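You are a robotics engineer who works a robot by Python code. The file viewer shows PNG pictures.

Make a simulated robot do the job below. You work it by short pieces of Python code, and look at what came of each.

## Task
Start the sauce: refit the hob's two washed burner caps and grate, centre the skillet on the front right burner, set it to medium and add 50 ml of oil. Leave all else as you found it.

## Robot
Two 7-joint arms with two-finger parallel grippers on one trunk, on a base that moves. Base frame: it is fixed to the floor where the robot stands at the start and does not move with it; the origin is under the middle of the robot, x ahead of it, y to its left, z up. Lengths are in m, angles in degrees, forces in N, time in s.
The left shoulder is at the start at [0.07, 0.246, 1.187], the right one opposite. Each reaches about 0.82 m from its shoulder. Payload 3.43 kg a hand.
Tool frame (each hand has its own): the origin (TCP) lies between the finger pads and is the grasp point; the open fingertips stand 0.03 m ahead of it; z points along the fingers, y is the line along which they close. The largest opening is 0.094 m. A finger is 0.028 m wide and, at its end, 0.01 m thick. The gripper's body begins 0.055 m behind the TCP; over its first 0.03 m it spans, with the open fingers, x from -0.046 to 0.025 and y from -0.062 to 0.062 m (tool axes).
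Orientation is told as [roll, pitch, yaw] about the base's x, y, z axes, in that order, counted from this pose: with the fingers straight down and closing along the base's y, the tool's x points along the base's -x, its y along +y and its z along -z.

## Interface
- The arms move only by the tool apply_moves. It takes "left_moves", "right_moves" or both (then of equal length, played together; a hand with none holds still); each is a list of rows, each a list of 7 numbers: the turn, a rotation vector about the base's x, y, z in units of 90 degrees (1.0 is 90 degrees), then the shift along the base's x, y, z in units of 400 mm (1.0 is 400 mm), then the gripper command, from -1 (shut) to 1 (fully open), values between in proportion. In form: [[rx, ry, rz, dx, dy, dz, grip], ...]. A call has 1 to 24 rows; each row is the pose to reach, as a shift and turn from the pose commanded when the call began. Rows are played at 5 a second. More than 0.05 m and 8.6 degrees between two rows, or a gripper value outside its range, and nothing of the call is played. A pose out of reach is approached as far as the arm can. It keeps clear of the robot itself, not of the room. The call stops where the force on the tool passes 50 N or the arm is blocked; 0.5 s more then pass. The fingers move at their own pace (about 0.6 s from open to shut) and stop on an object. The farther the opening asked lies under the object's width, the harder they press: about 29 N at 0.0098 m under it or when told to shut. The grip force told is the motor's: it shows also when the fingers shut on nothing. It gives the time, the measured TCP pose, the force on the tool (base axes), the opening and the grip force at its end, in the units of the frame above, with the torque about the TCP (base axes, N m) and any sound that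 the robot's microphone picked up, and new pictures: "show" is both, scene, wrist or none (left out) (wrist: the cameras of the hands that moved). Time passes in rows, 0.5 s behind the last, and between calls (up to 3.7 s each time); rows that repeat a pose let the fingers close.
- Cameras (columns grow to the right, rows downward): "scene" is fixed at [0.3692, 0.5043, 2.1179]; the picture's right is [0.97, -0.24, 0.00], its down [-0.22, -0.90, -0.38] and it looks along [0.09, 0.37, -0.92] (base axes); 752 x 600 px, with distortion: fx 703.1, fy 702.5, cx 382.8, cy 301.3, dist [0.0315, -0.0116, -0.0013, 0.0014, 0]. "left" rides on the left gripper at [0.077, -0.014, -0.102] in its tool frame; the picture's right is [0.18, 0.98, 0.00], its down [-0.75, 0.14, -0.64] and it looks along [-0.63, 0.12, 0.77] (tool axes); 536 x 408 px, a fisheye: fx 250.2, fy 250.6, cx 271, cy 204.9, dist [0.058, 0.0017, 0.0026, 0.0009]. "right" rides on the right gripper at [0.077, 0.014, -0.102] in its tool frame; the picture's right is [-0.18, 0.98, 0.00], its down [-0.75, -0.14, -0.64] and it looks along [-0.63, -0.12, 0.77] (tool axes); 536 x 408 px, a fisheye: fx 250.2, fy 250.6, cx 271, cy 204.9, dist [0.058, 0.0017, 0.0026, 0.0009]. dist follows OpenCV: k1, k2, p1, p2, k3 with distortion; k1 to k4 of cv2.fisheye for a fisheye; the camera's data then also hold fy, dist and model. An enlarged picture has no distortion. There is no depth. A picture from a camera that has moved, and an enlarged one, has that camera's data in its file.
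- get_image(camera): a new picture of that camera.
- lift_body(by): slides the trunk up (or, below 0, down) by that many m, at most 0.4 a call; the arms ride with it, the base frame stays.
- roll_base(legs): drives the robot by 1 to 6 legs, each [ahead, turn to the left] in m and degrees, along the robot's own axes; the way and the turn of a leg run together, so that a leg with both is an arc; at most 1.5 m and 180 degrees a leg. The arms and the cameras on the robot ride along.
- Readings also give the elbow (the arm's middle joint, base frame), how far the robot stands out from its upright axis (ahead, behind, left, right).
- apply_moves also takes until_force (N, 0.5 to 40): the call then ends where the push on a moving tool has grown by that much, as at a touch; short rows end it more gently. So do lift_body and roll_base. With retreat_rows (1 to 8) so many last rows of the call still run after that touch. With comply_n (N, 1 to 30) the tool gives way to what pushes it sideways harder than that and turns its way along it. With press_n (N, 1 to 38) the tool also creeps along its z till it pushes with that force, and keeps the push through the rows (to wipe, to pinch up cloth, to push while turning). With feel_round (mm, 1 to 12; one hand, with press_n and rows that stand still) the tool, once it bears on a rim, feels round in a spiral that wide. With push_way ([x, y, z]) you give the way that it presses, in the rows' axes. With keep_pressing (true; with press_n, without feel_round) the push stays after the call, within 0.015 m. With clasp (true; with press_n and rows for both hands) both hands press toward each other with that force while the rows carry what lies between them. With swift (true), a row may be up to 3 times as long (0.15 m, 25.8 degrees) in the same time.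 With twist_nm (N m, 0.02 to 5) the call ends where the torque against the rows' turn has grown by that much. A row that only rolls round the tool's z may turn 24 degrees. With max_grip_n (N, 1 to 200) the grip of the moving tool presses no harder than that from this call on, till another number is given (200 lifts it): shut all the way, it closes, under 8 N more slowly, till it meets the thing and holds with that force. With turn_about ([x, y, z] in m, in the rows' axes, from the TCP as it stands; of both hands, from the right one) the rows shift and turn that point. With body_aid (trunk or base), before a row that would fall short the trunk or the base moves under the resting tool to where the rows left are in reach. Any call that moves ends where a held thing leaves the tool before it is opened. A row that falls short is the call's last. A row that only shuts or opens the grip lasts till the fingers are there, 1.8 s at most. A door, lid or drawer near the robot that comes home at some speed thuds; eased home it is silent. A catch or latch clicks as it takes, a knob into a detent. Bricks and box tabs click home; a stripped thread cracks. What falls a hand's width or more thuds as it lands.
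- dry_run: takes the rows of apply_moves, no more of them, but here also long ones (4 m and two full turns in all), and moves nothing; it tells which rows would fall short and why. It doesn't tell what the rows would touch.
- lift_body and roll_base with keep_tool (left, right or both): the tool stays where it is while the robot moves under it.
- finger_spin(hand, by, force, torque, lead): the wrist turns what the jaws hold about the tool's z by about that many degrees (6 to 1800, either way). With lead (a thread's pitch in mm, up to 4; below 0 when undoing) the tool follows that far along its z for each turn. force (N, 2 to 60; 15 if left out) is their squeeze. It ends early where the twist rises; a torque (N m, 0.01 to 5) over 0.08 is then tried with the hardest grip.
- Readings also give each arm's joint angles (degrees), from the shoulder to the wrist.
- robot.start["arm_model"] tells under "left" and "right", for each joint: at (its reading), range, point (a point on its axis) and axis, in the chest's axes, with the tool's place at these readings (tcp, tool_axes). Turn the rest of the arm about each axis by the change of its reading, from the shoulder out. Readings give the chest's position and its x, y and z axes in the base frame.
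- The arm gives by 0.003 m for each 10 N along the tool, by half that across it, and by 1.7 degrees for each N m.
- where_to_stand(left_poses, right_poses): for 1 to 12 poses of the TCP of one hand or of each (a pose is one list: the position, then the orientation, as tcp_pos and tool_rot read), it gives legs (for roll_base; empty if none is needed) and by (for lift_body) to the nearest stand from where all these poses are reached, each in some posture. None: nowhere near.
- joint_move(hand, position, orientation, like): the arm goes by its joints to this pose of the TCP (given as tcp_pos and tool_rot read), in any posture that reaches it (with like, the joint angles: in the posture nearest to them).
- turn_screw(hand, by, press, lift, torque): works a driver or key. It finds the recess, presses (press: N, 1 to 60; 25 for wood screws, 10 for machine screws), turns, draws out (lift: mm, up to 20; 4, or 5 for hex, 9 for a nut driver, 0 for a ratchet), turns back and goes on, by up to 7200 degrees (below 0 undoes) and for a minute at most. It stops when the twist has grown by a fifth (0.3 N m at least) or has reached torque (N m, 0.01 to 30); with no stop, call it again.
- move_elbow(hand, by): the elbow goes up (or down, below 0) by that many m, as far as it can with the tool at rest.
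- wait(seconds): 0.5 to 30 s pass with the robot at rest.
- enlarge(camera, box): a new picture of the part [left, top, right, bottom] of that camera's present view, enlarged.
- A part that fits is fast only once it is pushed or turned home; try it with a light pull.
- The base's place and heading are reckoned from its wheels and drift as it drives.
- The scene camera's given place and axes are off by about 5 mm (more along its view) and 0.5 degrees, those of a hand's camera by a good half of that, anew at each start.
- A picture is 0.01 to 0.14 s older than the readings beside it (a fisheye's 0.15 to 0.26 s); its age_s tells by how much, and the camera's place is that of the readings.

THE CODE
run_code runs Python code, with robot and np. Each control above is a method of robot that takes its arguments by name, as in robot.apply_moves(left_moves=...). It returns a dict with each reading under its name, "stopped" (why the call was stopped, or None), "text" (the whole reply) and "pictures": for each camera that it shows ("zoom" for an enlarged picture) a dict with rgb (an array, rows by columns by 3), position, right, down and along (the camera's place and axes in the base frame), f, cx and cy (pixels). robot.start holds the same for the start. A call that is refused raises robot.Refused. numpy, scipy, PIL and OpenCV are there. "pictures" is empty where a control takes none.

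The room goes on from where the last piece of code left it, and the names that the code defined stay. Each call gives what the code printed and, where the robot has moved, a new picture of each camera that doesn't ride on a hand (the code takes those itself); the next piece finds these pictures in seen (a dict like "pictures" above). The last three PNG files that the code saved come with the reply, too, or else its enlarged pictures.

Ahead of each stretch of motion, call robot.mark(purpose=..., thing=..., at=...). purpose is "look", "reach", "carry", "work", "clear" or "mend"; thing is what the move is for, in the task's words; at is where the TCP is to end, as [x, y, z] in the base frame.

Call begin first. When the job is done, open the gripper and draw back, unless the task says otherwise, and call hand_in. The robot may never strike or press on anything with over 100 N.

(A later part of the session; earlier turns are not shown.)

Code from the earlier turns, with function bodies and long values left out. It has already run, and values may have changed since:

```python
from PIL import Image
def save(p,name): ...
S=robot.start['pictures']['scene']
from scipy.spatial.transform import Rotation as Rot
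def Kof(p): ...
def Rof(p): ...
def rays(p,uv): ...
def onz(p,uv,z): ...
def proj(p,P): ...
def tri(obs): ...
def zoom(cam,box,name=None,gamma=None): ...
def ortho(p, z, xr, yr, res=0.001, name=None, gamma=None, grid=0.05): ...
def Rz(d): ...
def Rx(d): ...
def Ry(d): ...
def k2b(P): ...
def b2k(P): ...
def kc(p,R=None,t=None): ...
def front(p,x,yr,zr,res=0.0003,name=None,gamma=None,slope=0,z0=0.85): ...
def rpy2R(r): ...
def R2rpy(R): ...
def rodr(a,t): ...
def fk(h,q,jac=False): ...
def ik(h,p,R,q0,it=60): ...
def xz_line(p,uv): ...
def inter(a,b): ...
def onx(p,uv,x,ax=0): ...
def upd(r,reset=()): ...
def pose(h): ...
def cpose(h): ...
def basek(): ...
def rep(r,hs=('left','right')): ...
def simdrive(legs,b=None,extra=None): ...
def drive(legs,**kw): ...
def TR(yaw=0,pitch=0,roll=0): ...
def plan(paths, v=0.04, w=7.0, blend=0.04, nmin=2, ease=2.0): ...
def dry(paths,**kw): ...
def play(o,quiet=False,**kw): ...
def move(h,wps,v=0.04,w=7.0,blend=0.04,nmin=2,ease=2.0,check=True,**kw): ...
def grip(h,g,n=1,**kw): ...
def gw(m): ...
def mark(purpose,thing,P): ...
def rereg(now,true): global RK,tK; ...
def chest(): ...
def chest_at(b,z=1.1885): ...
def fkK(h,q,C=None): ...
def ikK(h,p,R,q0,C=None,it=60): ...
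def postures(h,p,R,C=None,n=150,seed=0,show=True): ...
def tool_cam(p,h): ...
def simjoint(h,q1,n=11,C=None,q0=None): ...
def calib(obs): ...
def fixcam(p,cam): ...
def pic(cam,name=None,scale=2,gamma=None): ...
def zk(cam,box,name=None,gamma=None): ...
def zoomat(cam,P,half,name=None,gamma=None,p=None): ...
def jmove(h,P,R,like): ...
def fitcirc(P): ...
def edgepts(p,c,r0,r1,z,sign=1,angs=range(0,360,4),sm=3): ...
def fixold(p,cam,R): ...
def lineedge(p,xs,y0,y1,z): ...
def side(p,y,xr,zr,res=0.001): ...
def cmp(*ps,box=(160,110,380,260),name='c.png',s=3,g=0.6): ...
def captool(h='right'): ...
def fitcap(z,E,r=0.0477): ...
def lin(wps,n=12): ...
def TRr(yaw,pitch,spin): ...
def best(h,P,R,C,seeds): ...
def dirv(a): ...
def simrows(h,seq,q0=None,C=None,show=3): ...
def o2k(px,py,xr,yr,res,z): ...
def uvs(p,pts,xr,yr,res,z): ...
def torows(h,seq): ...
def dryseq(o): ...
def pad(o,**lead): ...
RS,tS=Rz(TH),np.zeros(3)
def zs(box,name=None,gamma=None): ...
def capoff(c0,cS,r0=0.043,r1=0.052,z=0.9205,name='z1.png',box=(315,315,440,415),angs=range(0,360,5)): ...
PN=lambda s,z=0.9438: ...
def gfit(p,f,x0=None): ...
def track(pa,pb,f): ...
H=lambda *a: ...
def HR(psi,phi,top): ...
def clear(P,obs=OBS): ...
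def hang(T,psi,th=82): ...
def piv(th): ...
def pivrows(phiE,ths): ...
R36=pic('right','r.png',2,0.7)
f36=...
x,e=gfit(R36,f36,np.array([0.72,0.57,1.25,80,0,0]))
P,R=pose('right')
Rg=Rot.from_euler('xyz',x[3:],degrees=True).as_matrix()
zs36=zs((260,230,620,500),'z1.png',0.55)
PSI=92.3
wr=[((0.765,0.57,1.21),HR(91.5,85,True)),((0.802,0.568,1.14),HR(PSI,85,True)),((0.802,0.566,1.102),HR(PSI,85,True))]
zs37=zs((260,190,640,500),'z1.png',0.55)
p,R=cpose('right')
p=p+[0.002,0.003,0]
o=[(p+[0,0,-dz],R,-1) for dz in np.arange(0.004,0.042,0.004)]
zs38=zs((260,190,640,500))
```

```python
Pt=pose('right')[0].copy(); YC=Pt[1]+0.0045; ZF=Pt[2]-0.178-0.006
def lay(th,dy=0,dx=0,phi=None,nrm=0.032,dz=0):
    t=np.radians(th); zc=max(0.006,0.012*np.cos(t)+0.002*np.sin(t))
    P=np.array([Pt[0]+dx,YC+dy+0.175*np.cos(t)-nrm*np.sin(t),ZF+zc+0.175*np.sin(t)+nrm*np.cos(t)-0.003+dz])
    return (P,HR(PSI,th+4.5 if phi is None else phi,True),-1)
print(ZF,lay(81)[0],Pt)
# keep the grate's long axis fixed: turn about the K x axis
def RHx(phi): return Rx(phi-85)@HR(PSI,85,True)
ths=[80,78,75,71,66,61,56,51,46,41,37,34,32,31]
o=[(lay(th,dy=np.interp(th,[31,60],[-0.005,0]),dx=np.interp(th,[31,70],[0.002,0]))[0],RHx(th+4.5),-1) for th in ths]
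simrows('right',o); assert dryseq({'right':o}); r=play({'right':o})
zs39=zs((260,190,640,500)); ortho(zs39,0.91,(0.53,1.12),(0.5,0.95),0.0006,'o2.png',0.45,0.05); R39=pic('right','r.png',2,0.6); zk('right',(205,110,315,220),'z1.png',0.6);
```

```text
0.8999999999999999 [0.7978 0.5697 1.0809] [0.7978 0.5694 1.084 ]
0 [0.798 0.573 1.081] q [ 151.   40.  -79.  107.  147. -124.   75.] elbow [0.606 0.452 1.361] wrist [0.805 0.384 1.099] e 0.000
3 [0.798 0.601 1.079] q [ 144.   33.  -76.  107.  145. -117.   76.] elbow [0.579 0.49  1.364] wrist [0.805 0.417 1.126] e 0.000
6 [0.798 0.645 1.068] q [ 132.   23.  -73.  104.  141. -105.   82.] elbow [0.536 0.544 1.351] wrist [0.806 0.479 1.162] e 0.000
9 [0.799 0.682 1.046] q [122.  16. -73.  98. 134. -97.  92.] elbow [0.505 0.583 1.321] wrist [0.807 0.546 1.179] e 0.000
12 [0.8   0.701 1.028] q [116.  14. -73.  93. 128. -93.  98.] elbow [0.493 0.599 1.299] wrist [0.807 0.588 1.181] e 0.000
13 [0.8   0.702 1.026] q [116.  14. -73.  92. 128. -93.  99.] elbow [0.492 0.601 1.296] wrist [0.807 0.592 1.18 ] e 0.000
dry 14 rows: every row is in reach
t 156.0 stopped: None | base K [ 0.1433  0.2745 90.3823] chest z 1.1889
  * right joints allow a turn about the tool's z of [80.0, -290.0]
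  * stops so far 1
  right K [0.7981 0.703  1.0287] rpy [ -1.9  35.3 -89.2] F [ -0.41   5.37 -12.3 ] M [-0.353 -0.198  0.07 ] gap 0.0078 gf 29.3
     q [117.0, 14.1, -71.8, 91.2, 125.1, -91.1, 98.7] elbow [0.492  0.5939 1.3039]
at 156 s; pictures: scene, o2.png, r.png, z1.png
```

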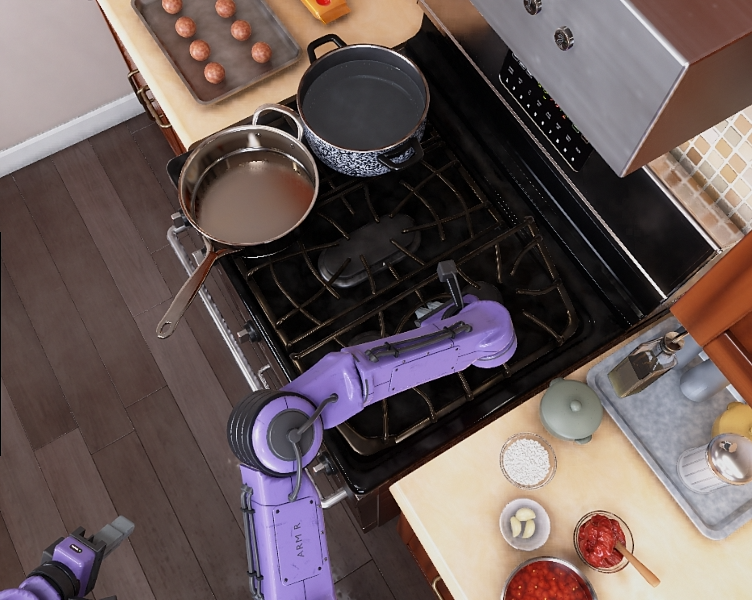

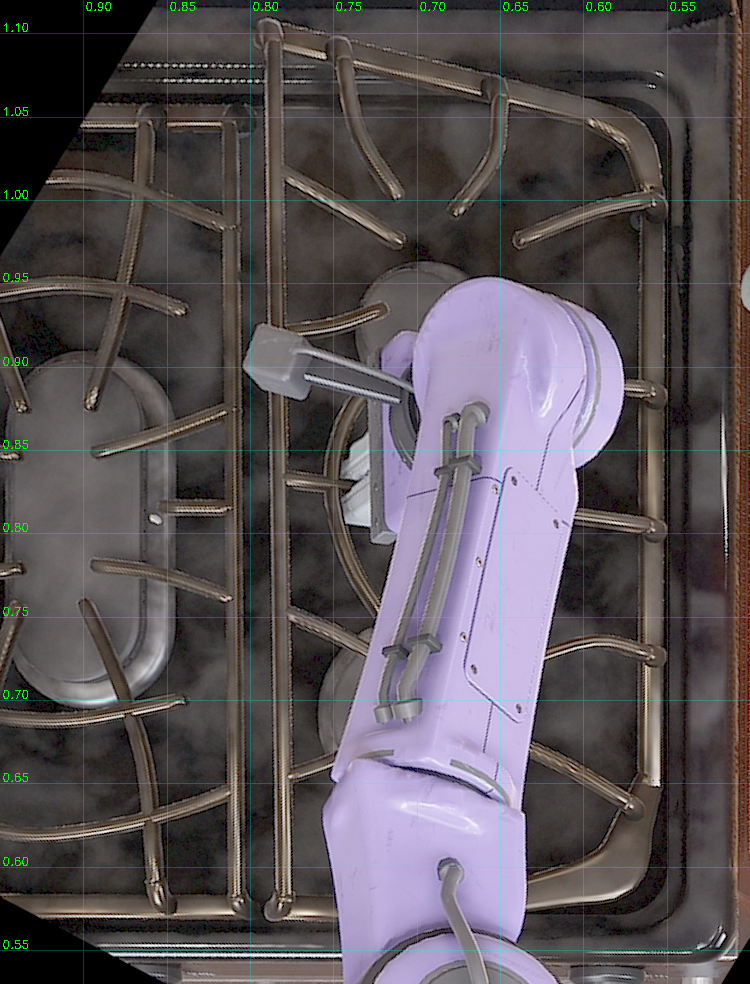

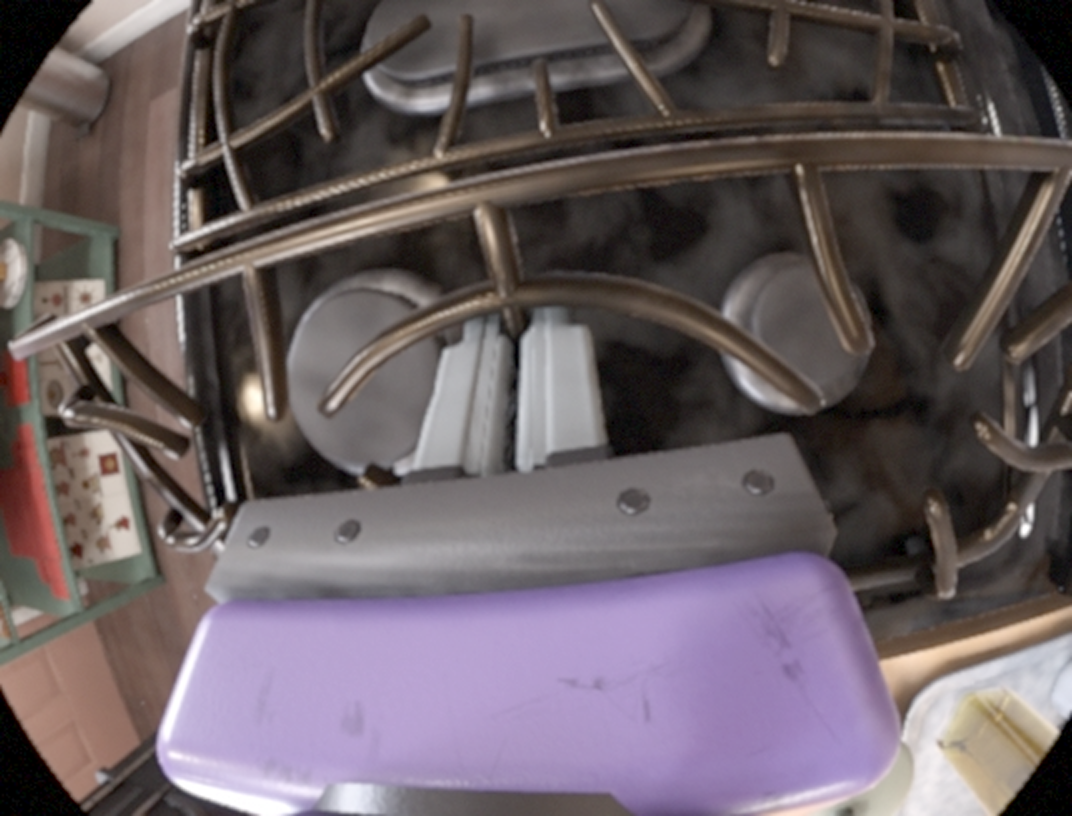

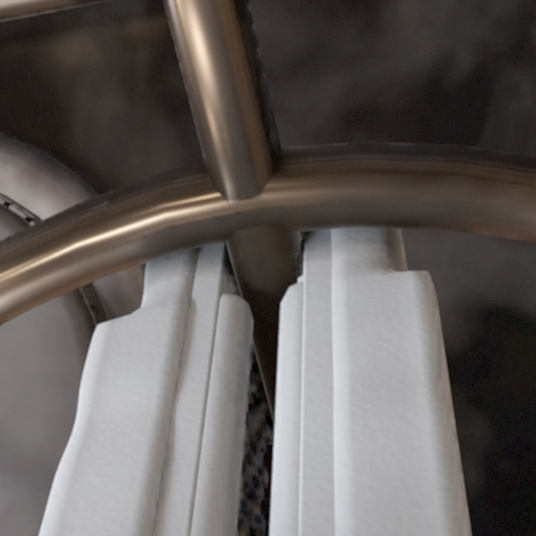

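```python
import inspect
print(pose('right'))
```

```text
(array([0.7981, 0.703 , 1.0287]), array([[-0.0111,  0.9991, -0.041 ],
       [ 0.8161,  0.0328,  0.577 ],
       [ 0.5779, -0.0271, -0.8157]]))
at 156 s; pictures: none, as the robot has not moved
```

```python
print(Pt,YC,ZF,PSI)
pr=pic('right','r.png',2,0.8)
p0=kc(robot.get_image(camera='scene')['pictures']['scene'],RS,tS) if False else None
r=robot.get_image(camera='scene'); Image.fromarray(r['pictures']['scene']['rgb']).resize((1504,1200)).save('s.png')
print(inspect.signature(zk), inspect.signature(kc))
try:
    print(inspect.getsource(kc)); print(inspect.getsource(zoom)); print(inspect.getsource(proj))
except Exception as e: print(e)
```

```text
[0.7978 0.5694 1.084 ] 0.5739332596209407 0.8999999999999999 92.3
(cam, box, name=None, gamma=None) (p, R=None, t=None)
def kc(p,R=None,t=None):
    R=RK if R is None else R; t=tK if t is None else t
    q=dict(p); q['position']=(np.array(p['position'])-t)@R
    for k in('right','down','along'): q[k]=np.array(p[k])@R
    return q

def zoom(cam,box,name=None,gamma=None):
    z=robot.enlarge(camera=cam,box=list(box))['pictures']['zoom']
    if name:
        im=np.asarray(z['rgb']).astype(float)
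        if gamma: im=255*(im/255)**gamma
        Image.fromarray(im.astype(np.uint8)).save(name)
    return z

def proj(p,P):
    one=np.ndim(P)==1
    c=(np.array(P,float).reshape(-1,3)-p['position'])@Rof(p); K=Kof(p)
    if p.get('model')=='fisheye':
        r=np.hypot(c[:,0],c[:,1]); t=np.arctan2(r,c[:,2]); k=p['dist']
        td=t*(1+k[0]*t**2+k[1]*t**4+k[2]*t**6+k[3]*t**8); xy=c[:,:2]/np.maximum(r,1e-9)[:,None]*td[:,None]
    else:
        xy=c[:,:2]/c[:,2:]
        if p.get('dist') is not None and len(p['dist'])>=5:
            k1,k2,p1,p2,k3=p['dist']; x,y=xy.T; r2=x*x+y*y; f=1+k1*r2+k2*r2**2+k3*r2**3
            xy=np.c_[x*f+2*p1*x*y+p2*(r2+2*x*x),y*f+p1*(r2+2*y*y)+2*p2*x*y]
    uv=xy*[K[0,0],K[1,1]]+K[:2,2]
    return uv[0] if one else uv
at 156 s; pictures: r.png, s.png
```

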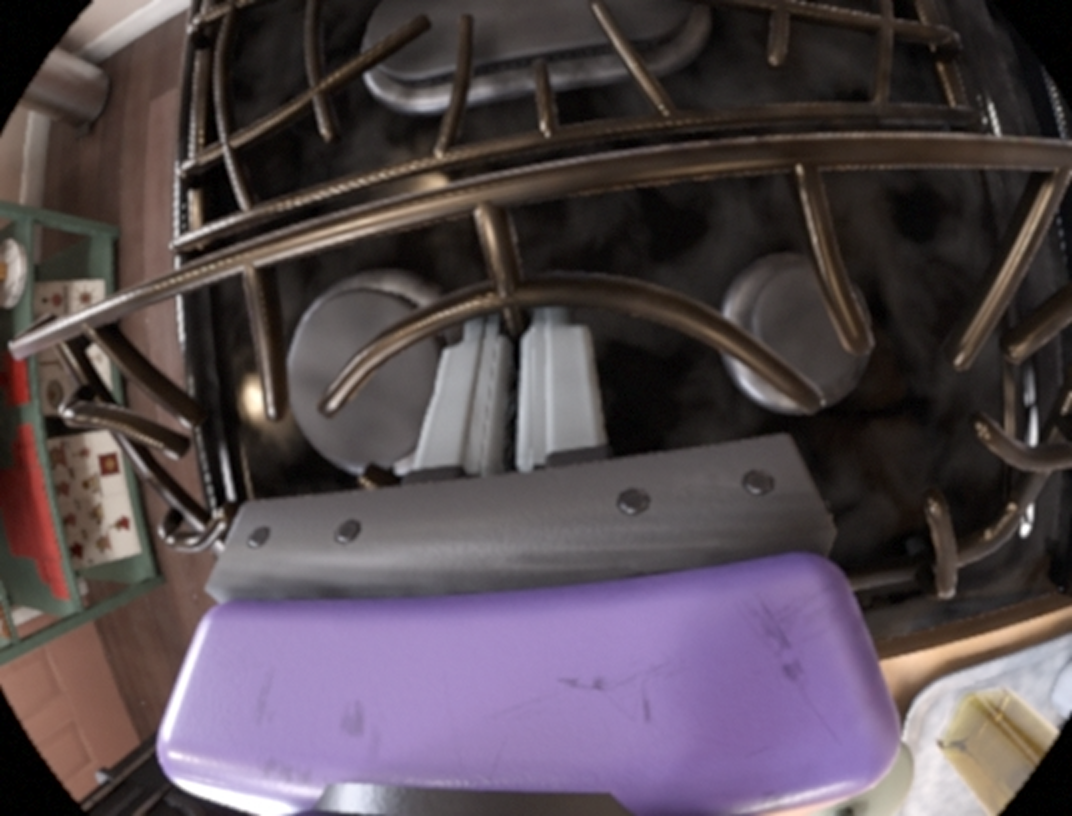

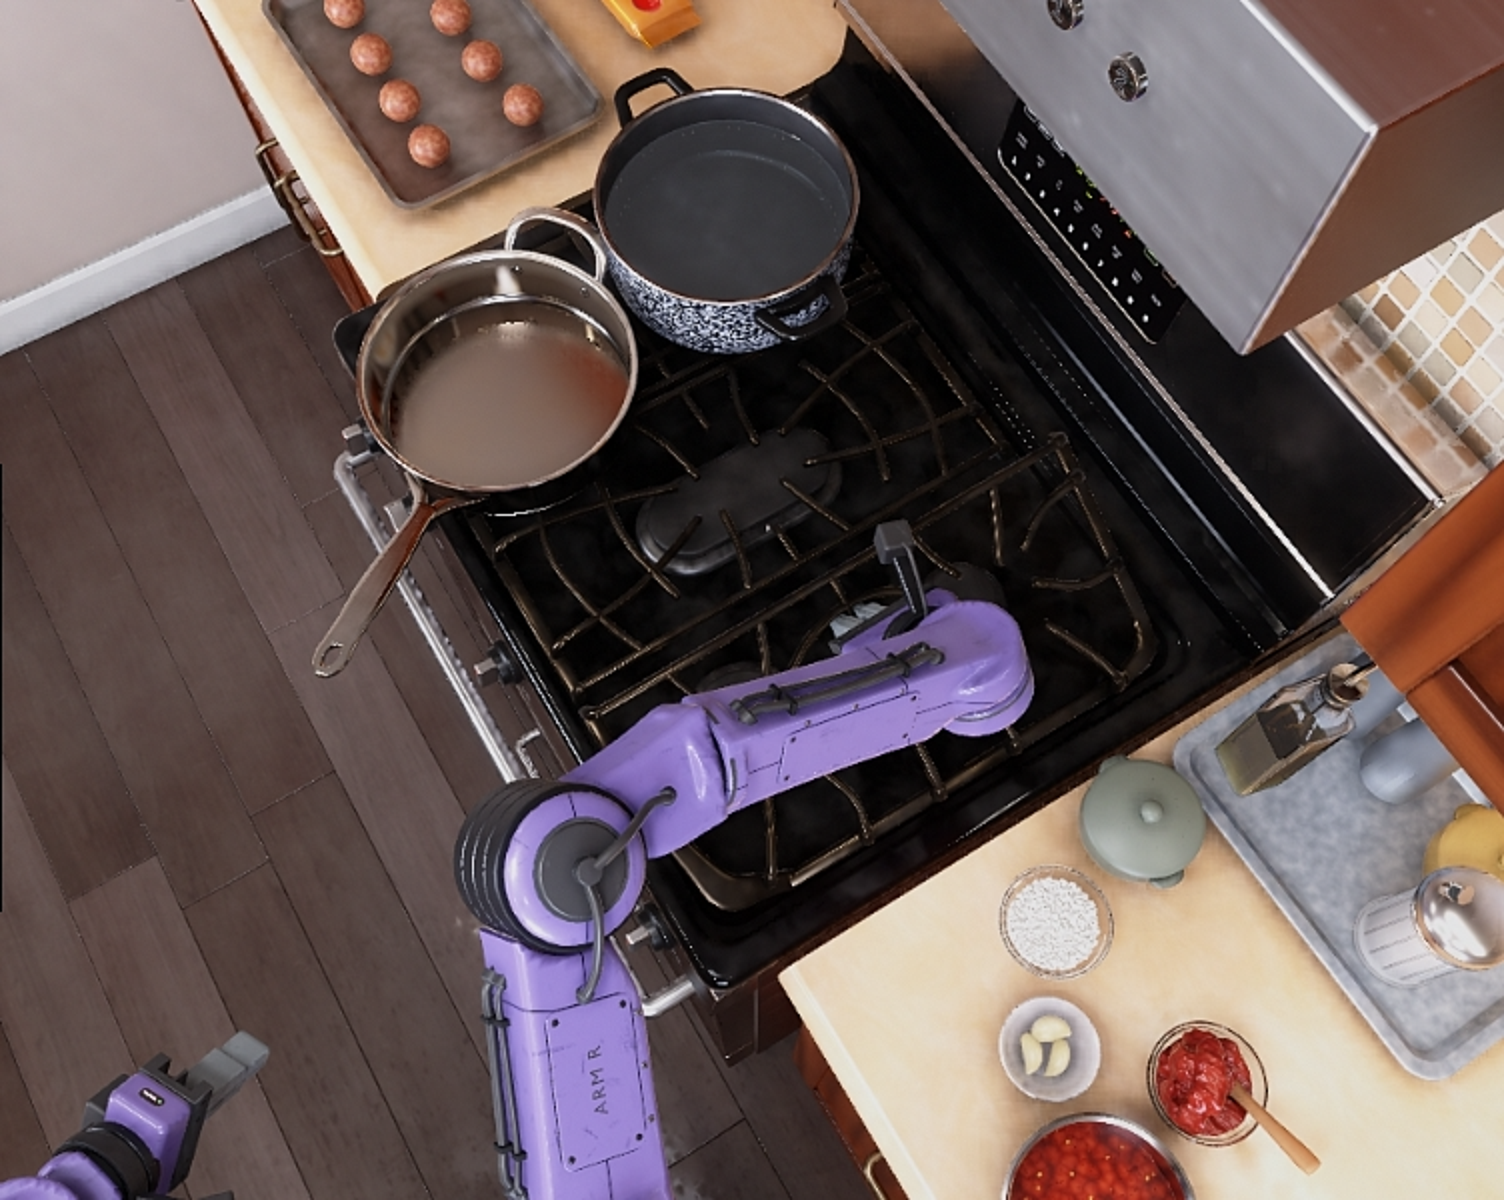

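```python
def row(th):
    phi=np.interp(th,[0,15,31],[22,28,35.5]); dy=np.interp(th,[0,12,31],[0.002,0.0,-0.005]); nr=np.interp(th,[0,31],[0.039,0.032])
    return (lay(th,dy=dy,dx=0.002,nrm=nr)[0],RHx(phi),-1)
ths=[30.3,29,27,25,23,21,19,17,15,13.5,12.5,12]
seq=[row(t) for t in ths]
for t in [31,25,20,15,12,8,4,0]: print(t,row(t)[0])
ok=dryseq({'right':seq+[row(t) for t in (9,6,3,0)]})
if ok:
    mark('carry','grate',row(0)[0])
    r=play({'right':seq})
    pr=pic('right','r.png',2,0.8)
```

```text
31 [0.7998 0.7025 1.0259]
25 [0.7998 0.715  1.0129]
20 [0.7998 0.7245 1.0012]
15 [0.7998 0.733  0.9888]
12 [0.7998 0.7376 0.981 ]
8 [0.7998 0.7427 0.9703]
4 [0.7998 0.7472 0.9593]
0 [0.7998 0.7509 0.948 ]
dry 16 rows: every row is in reach
t 158.8 stopped: None | base K [ 0.1433  0.2745 90.3823] chest z 1.1882
  * right joints allow a turn about the tool's z of [70.0, -300.0]
  * stops so far 1
  right K [0.7971 0.7382 0.9837] rpy [ -1.3  24.8 -89.3] F [ 2.87  1.7  -9.4 ] M [-1.164 -0.502 -0.18 ] gap 0.0078 gf 29.1
     q [108.3, 13.6, -68.9, 80.6, 117.7, -84.5, 107.9] elbow [0.4861 0.6082 1.2649]
at 159 s; pictures: scene, r.png
```

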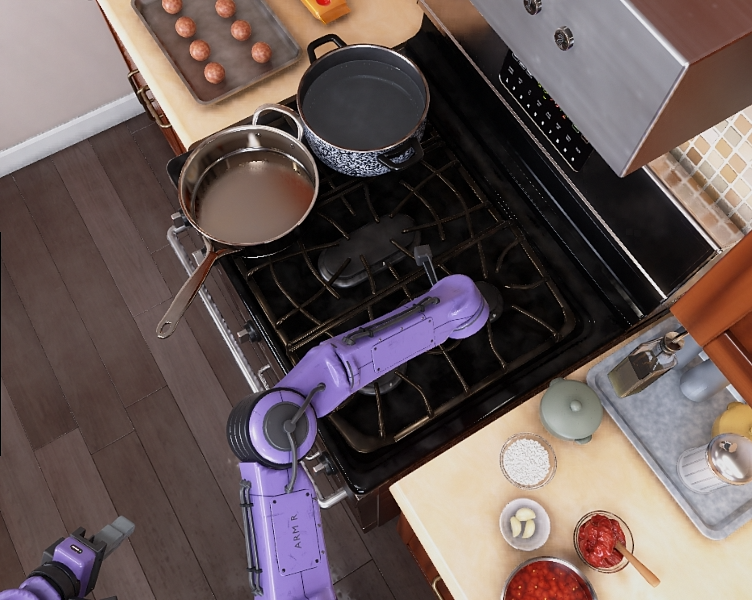

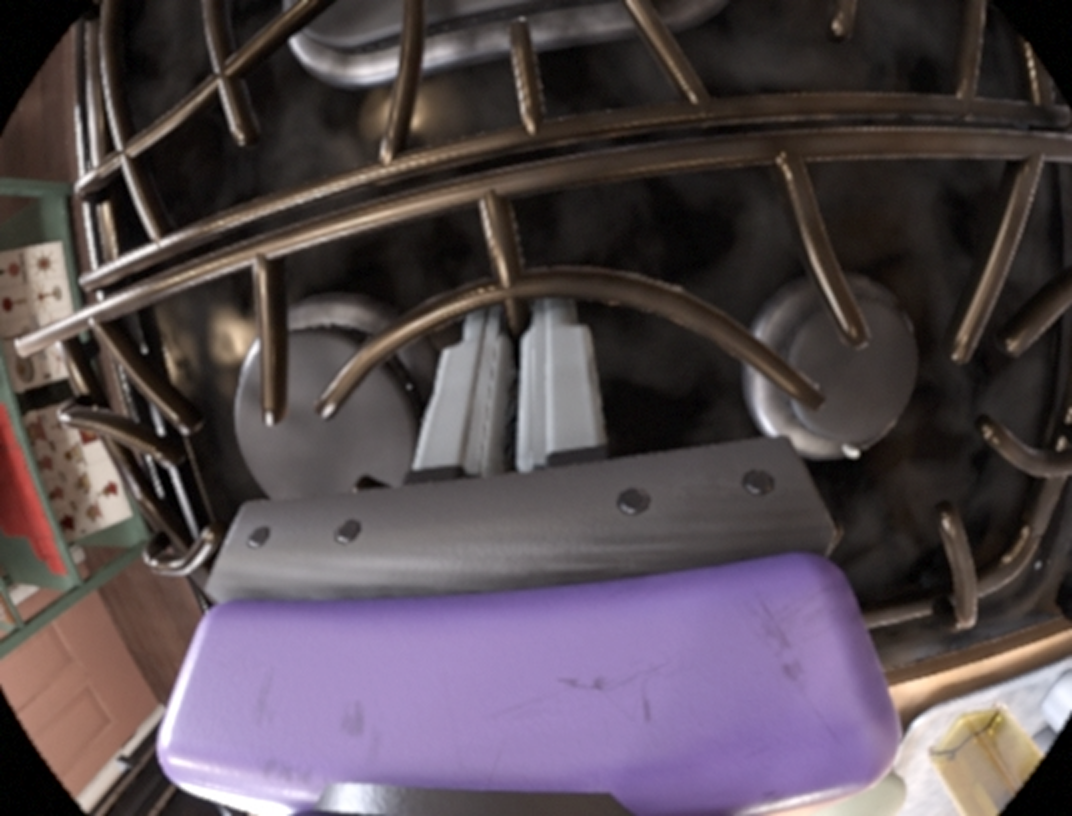

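```python
z=zk('right',[200,110,330,210],'z1.png',0.7)
ps=zs([230,180,650,520],'z2.png',0.6)
o=ortho(ps,0.94,(0.52,1.10),(0.50,0.92),0.0006,'o.png',0.6)
```

```text
at 159 s; pictures: z1.png, z2.png, o.png
```

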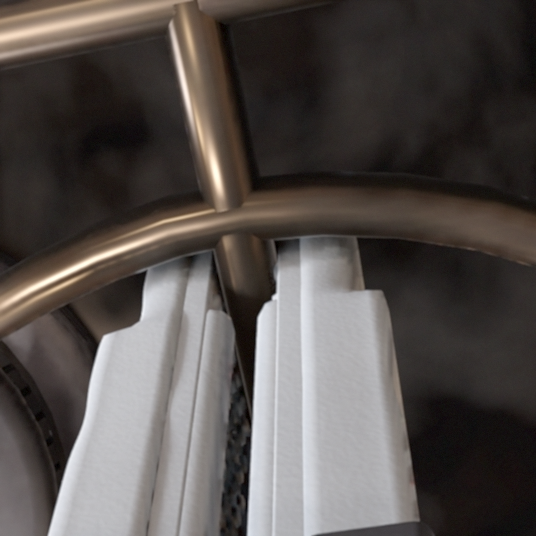

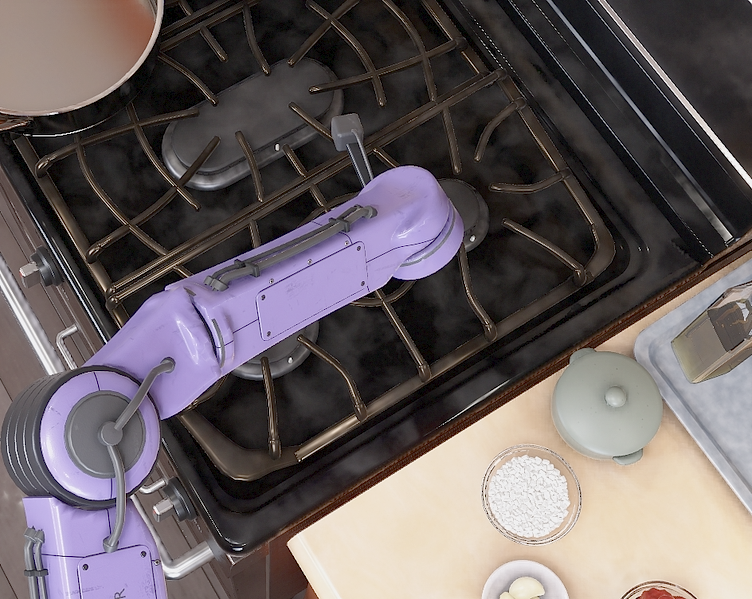

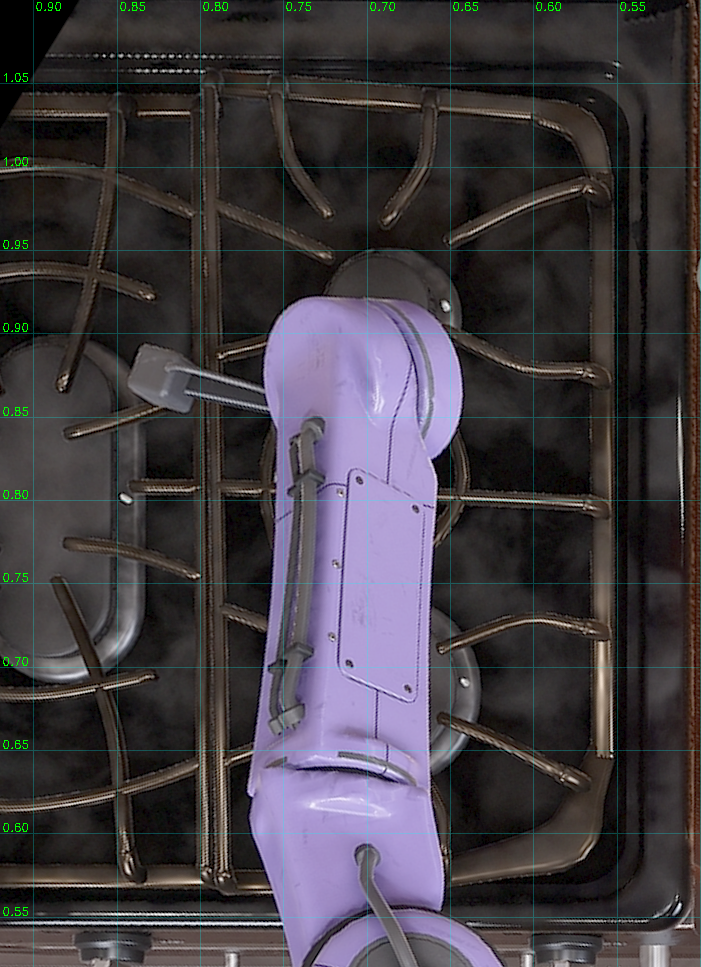

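```python
print(ps['position'])
pr=pic('right')
# crossbar/left-bar junction in hand cam (2x coords)
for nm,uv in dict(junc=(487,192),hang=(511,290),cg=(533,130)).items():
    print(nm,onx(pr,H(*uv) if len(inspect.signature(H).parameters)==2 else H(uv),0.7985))
print(onz(pr,(533/2,130/2),0.94))
o=ortho(pr,0.94,(0.55,1.08),(0.70,0.90),0.0006,'o.png',0.7)
o=ortho(pr,0.985,(0.55,1.08),(0.70,0.90),0.0006,'o2.png',0.7)
```

```text
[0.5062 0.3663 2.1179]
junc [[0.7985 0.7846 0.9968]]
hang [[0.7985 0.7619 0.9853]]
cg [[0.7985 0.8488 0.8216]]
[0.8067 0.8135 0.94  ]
at 159 s; pictures: o.png, o2.png
```

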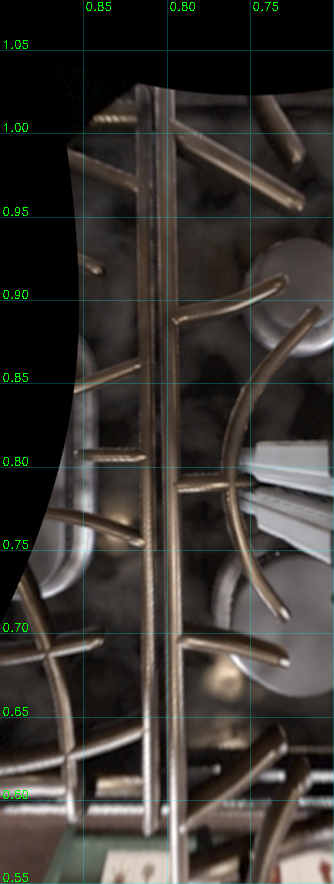

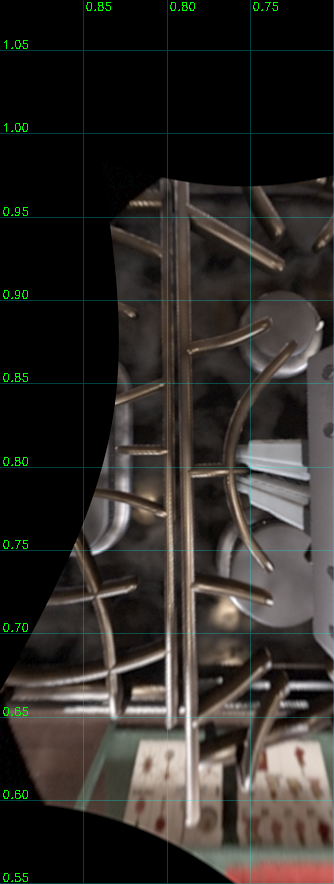

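```python
def row2(th):
    phi=np.interp(th,[0,12],[14.5,26.8]); dy=np.interp(th,[0,12],[0.0,0.0]); nr=np.interp(th,[0,12],[0.038,0.0363]); dx=np.interp(th,[0,12],[0.005,0.002])
    return (lay(th,dy=dy,dx=dx,nrm=nr)[0],RHx(phi),-1)
seq=[row2(t) for t in [11.3,10,8.5,7,5.5,4,3,2,1.2,0.5,0,0]]
mark('carry','grate',seq[-1][0])
r=play({'right':seq})
pr=pic('right','r.png',2,0.8)
ps=zs([230,180,650,520],'z2.png',0.6)
o=ortho(ps,0.94,(0.52,1.10),(0.50,0.92),0.0006,'o.png',0.6)
```

```text
t 161.2 stopped: None | base K [ 0.1433  0.2745 90.3823] chest z 1.1885
  * right joints allow a turn about the tool's z of [50.0, -310.0]
  * stops so far 1
  right K [0.7988 0.7505 0.9521] rpy [ -1.6  14.2 -89.5] F [ 0.05  5.08 -4.5 ] M [-0.279 -0.181 -0.12 ] gap 0.0078 gf 29.5
     q [100.7, 14.8, -69.5, 69.5, 111.4, -85.7, 120.1] elbow [0.4902 0.6151 1.2285]
at 161 s; pictures: scene, r.png, z2.png, o.png
```

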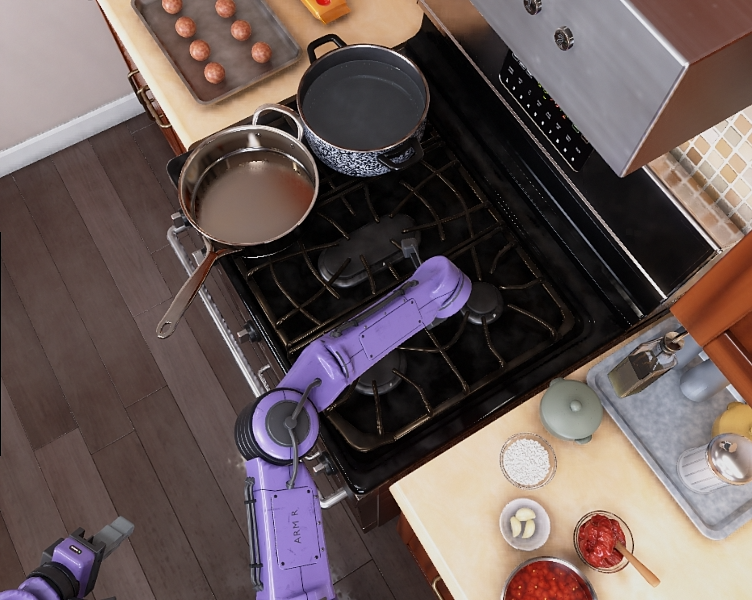

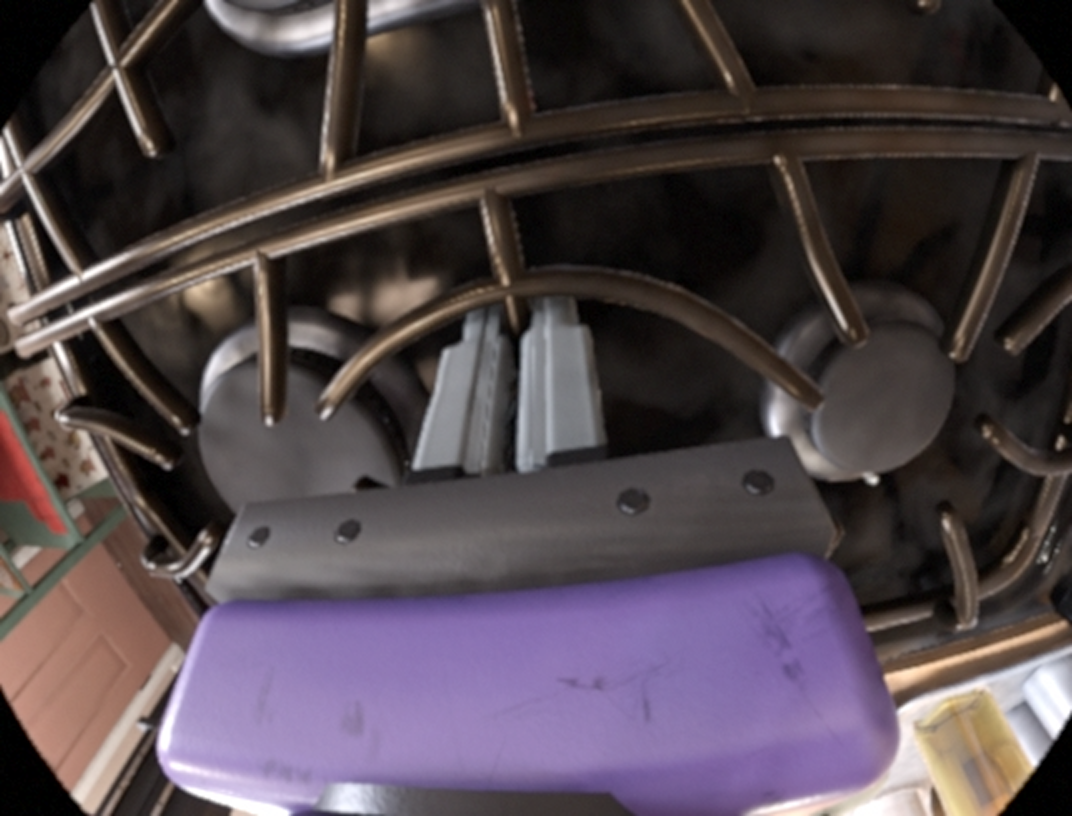

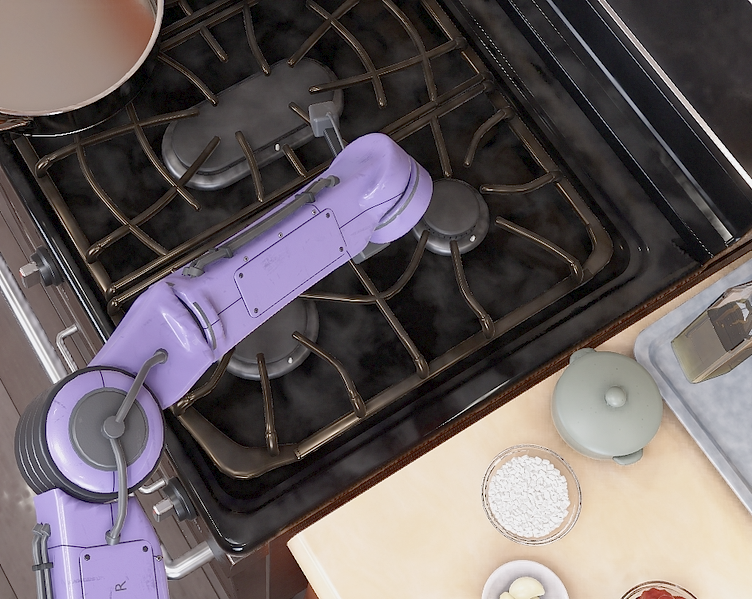

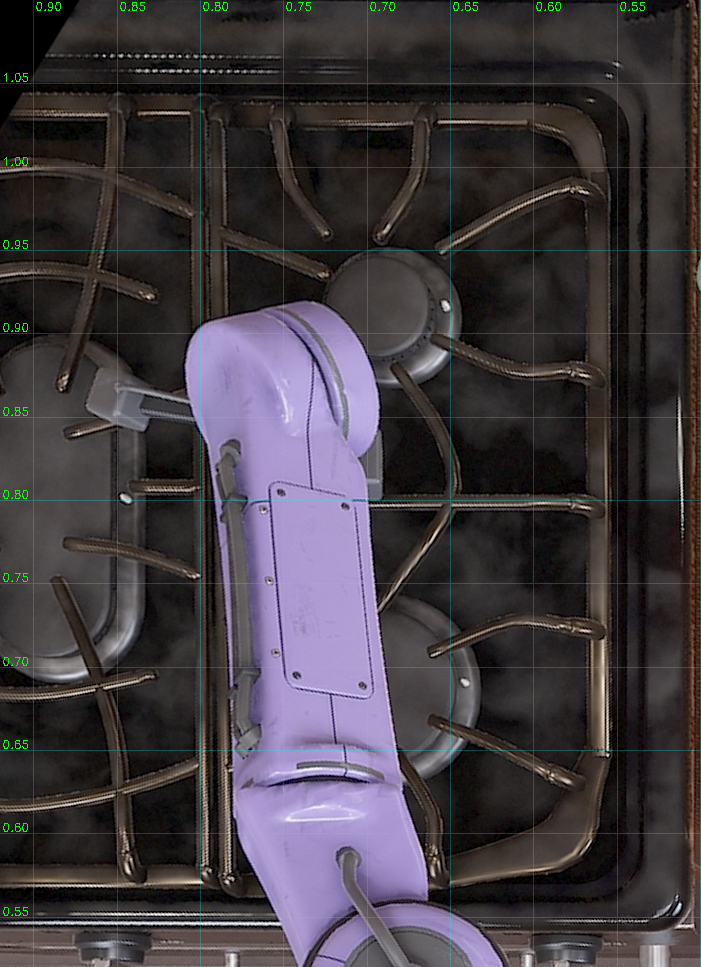

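```python
a=zs([470,195,560,267],'z1.png',0.55)
b=zs([270,315,360,387],'z2.png',0.55)
o1=ortho(a,0.94,(0.96,1.08),(0.72,0.88),0.0002,'o1.png',0.55,grid=0.01)
o2=ortho(b,0.94,(0.53,0.65),(0.72,0.88),0.0002,'o2.png',0.55,grid=0.01)
pr=pic('right')
o=ortho(pr,0.94,(0.55,1.05),(0.62,0.88),0.0005,'o3.png',0.7,grid=0.01)
```

```text
at 161 s; pictures: o1.png, o2.png, o3.png
```

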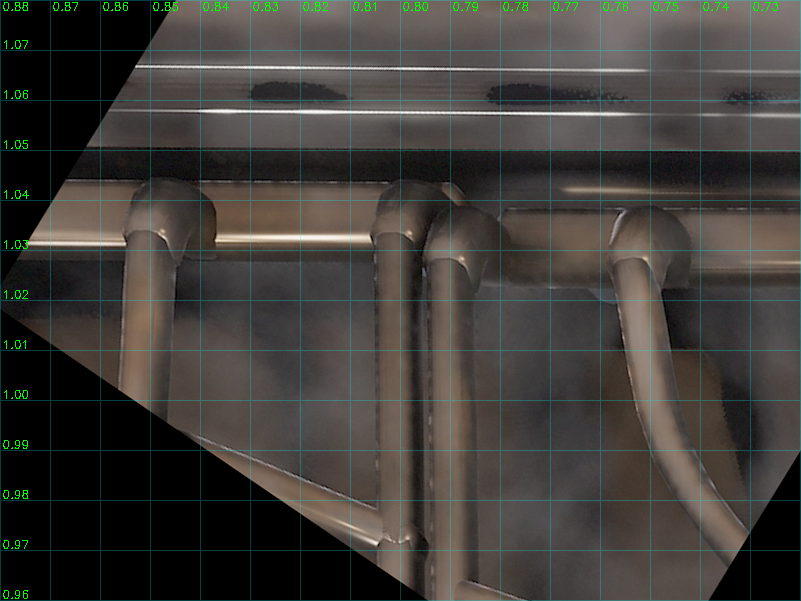

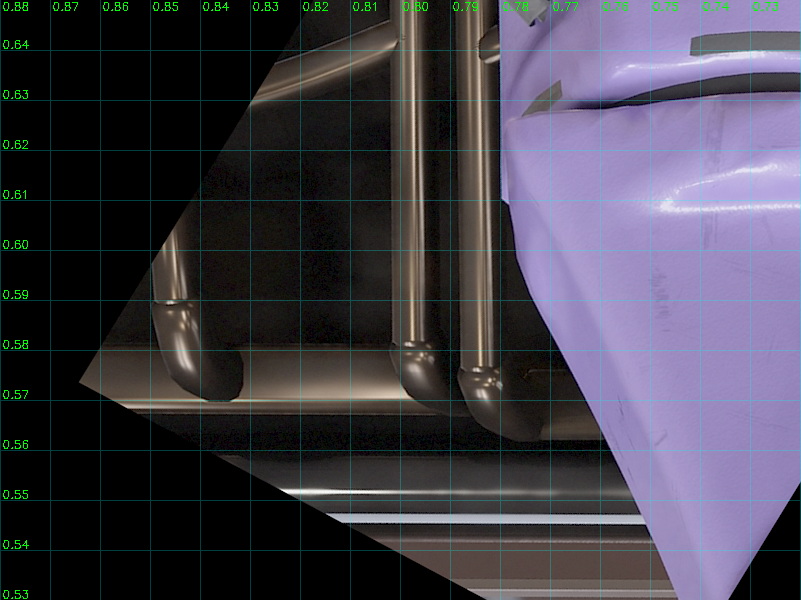

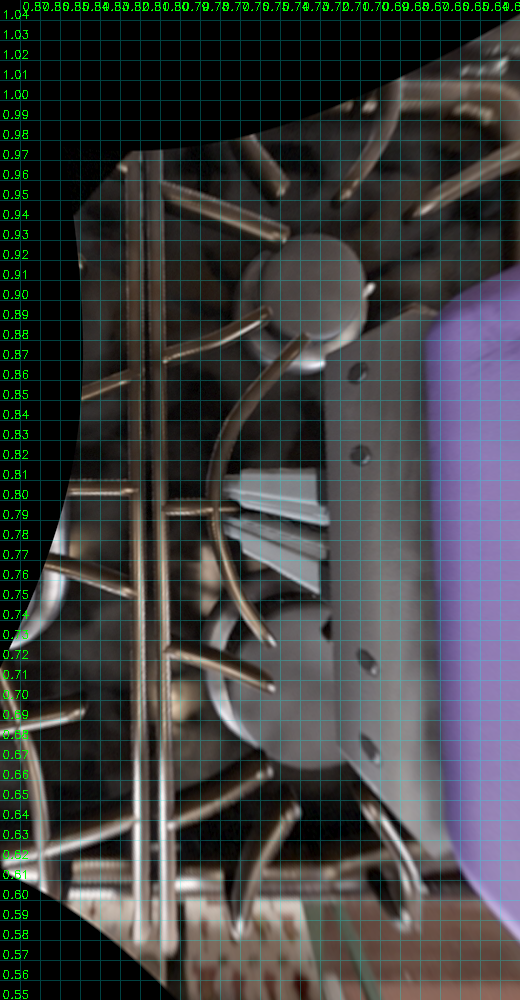

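```python
p,R=cpose('right'); print(p, pose('right')[0])
R2=Rz(-0.3)@R
seq=[(p+np.array([dx,0.0005,-0.001]),R2,-1) for dx in (0.002,0.0045,0.0065,0.0075)]
mark('carry','grate',seq[-1][0])
r=play({'right':seq})
def chk():
    a=zs([470,195,560,267]); b=zs([270,315,360,387])
    o1=ortho(a,0.94,(0.99,1.06),(0.72,0.88),0.0002,'o1.png',0.55,grid=0.01)
    o2=ortho(b,0.94,(0.55,0.62),(0.72,0.88),0.0002,'o2.png',0.55,grid=0.01)
    Image.fromarray(np.vstack([np.array(Image.open('o1.png')),np.array(Image.open('o2.png'))])).save('o12.png')
    import os; os.remove('o1.png'); os.remove('o2.png')
chk()
```

```text
[0.8028 0.7489 0.947 ] [0.7988 0.7505 0.9521]
t 162.3 stopped: None | base K [ 0.1433  0.2745 90.3823] chest z 1.189
  * right joints allow a turn about the tool's z of [50.0, -310.0]
  * stops so far 1
  right K [0.8041 0.7504 0.9536] rpy [ -2.   14.  -89.9] F [-7.84 -0.04 -4.6 ] M [-0.373 -0.194 -0.24 ] gap 0.0078 gf 28.4
     q [100.3, 16.6, -69.2, 67.1, 110.7, -86.0, 121.5] elbow [0.5    0.6138 1.2281]
at 162 s; pictures: scene, o12.png
```

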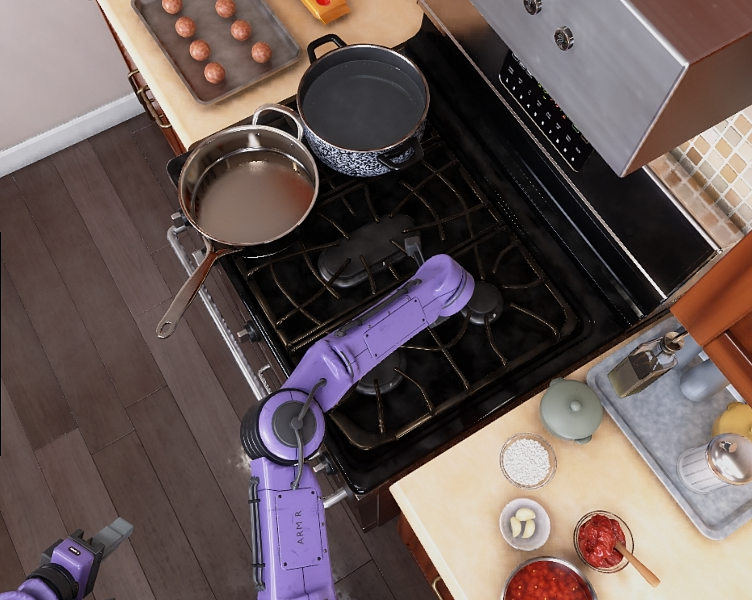

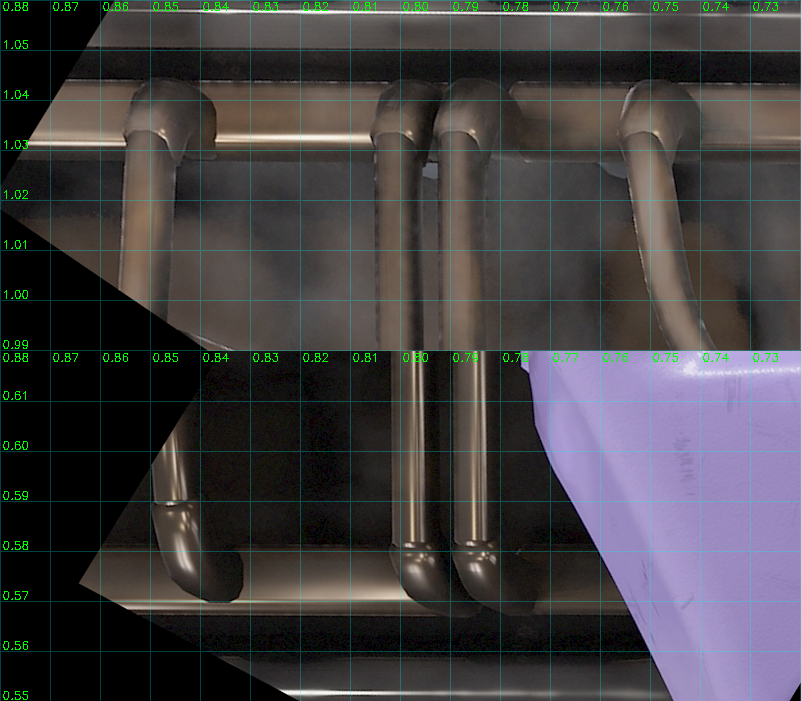

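```python
pr=pic('right')
zr=zoomat('right',np.array([0.921,0.711,0.915]),62,'z1.png',0.6,pr)
a=zs([455,275,515,330],'z2.png',0.55)
o=ortho(a,0.922,(0.86,0.98),(0.635,0.755),0.00016,'o.png',0.55,grid=0.01)
```

```text
at 162 s; pictures: z1.png, z2.png, o.png
```

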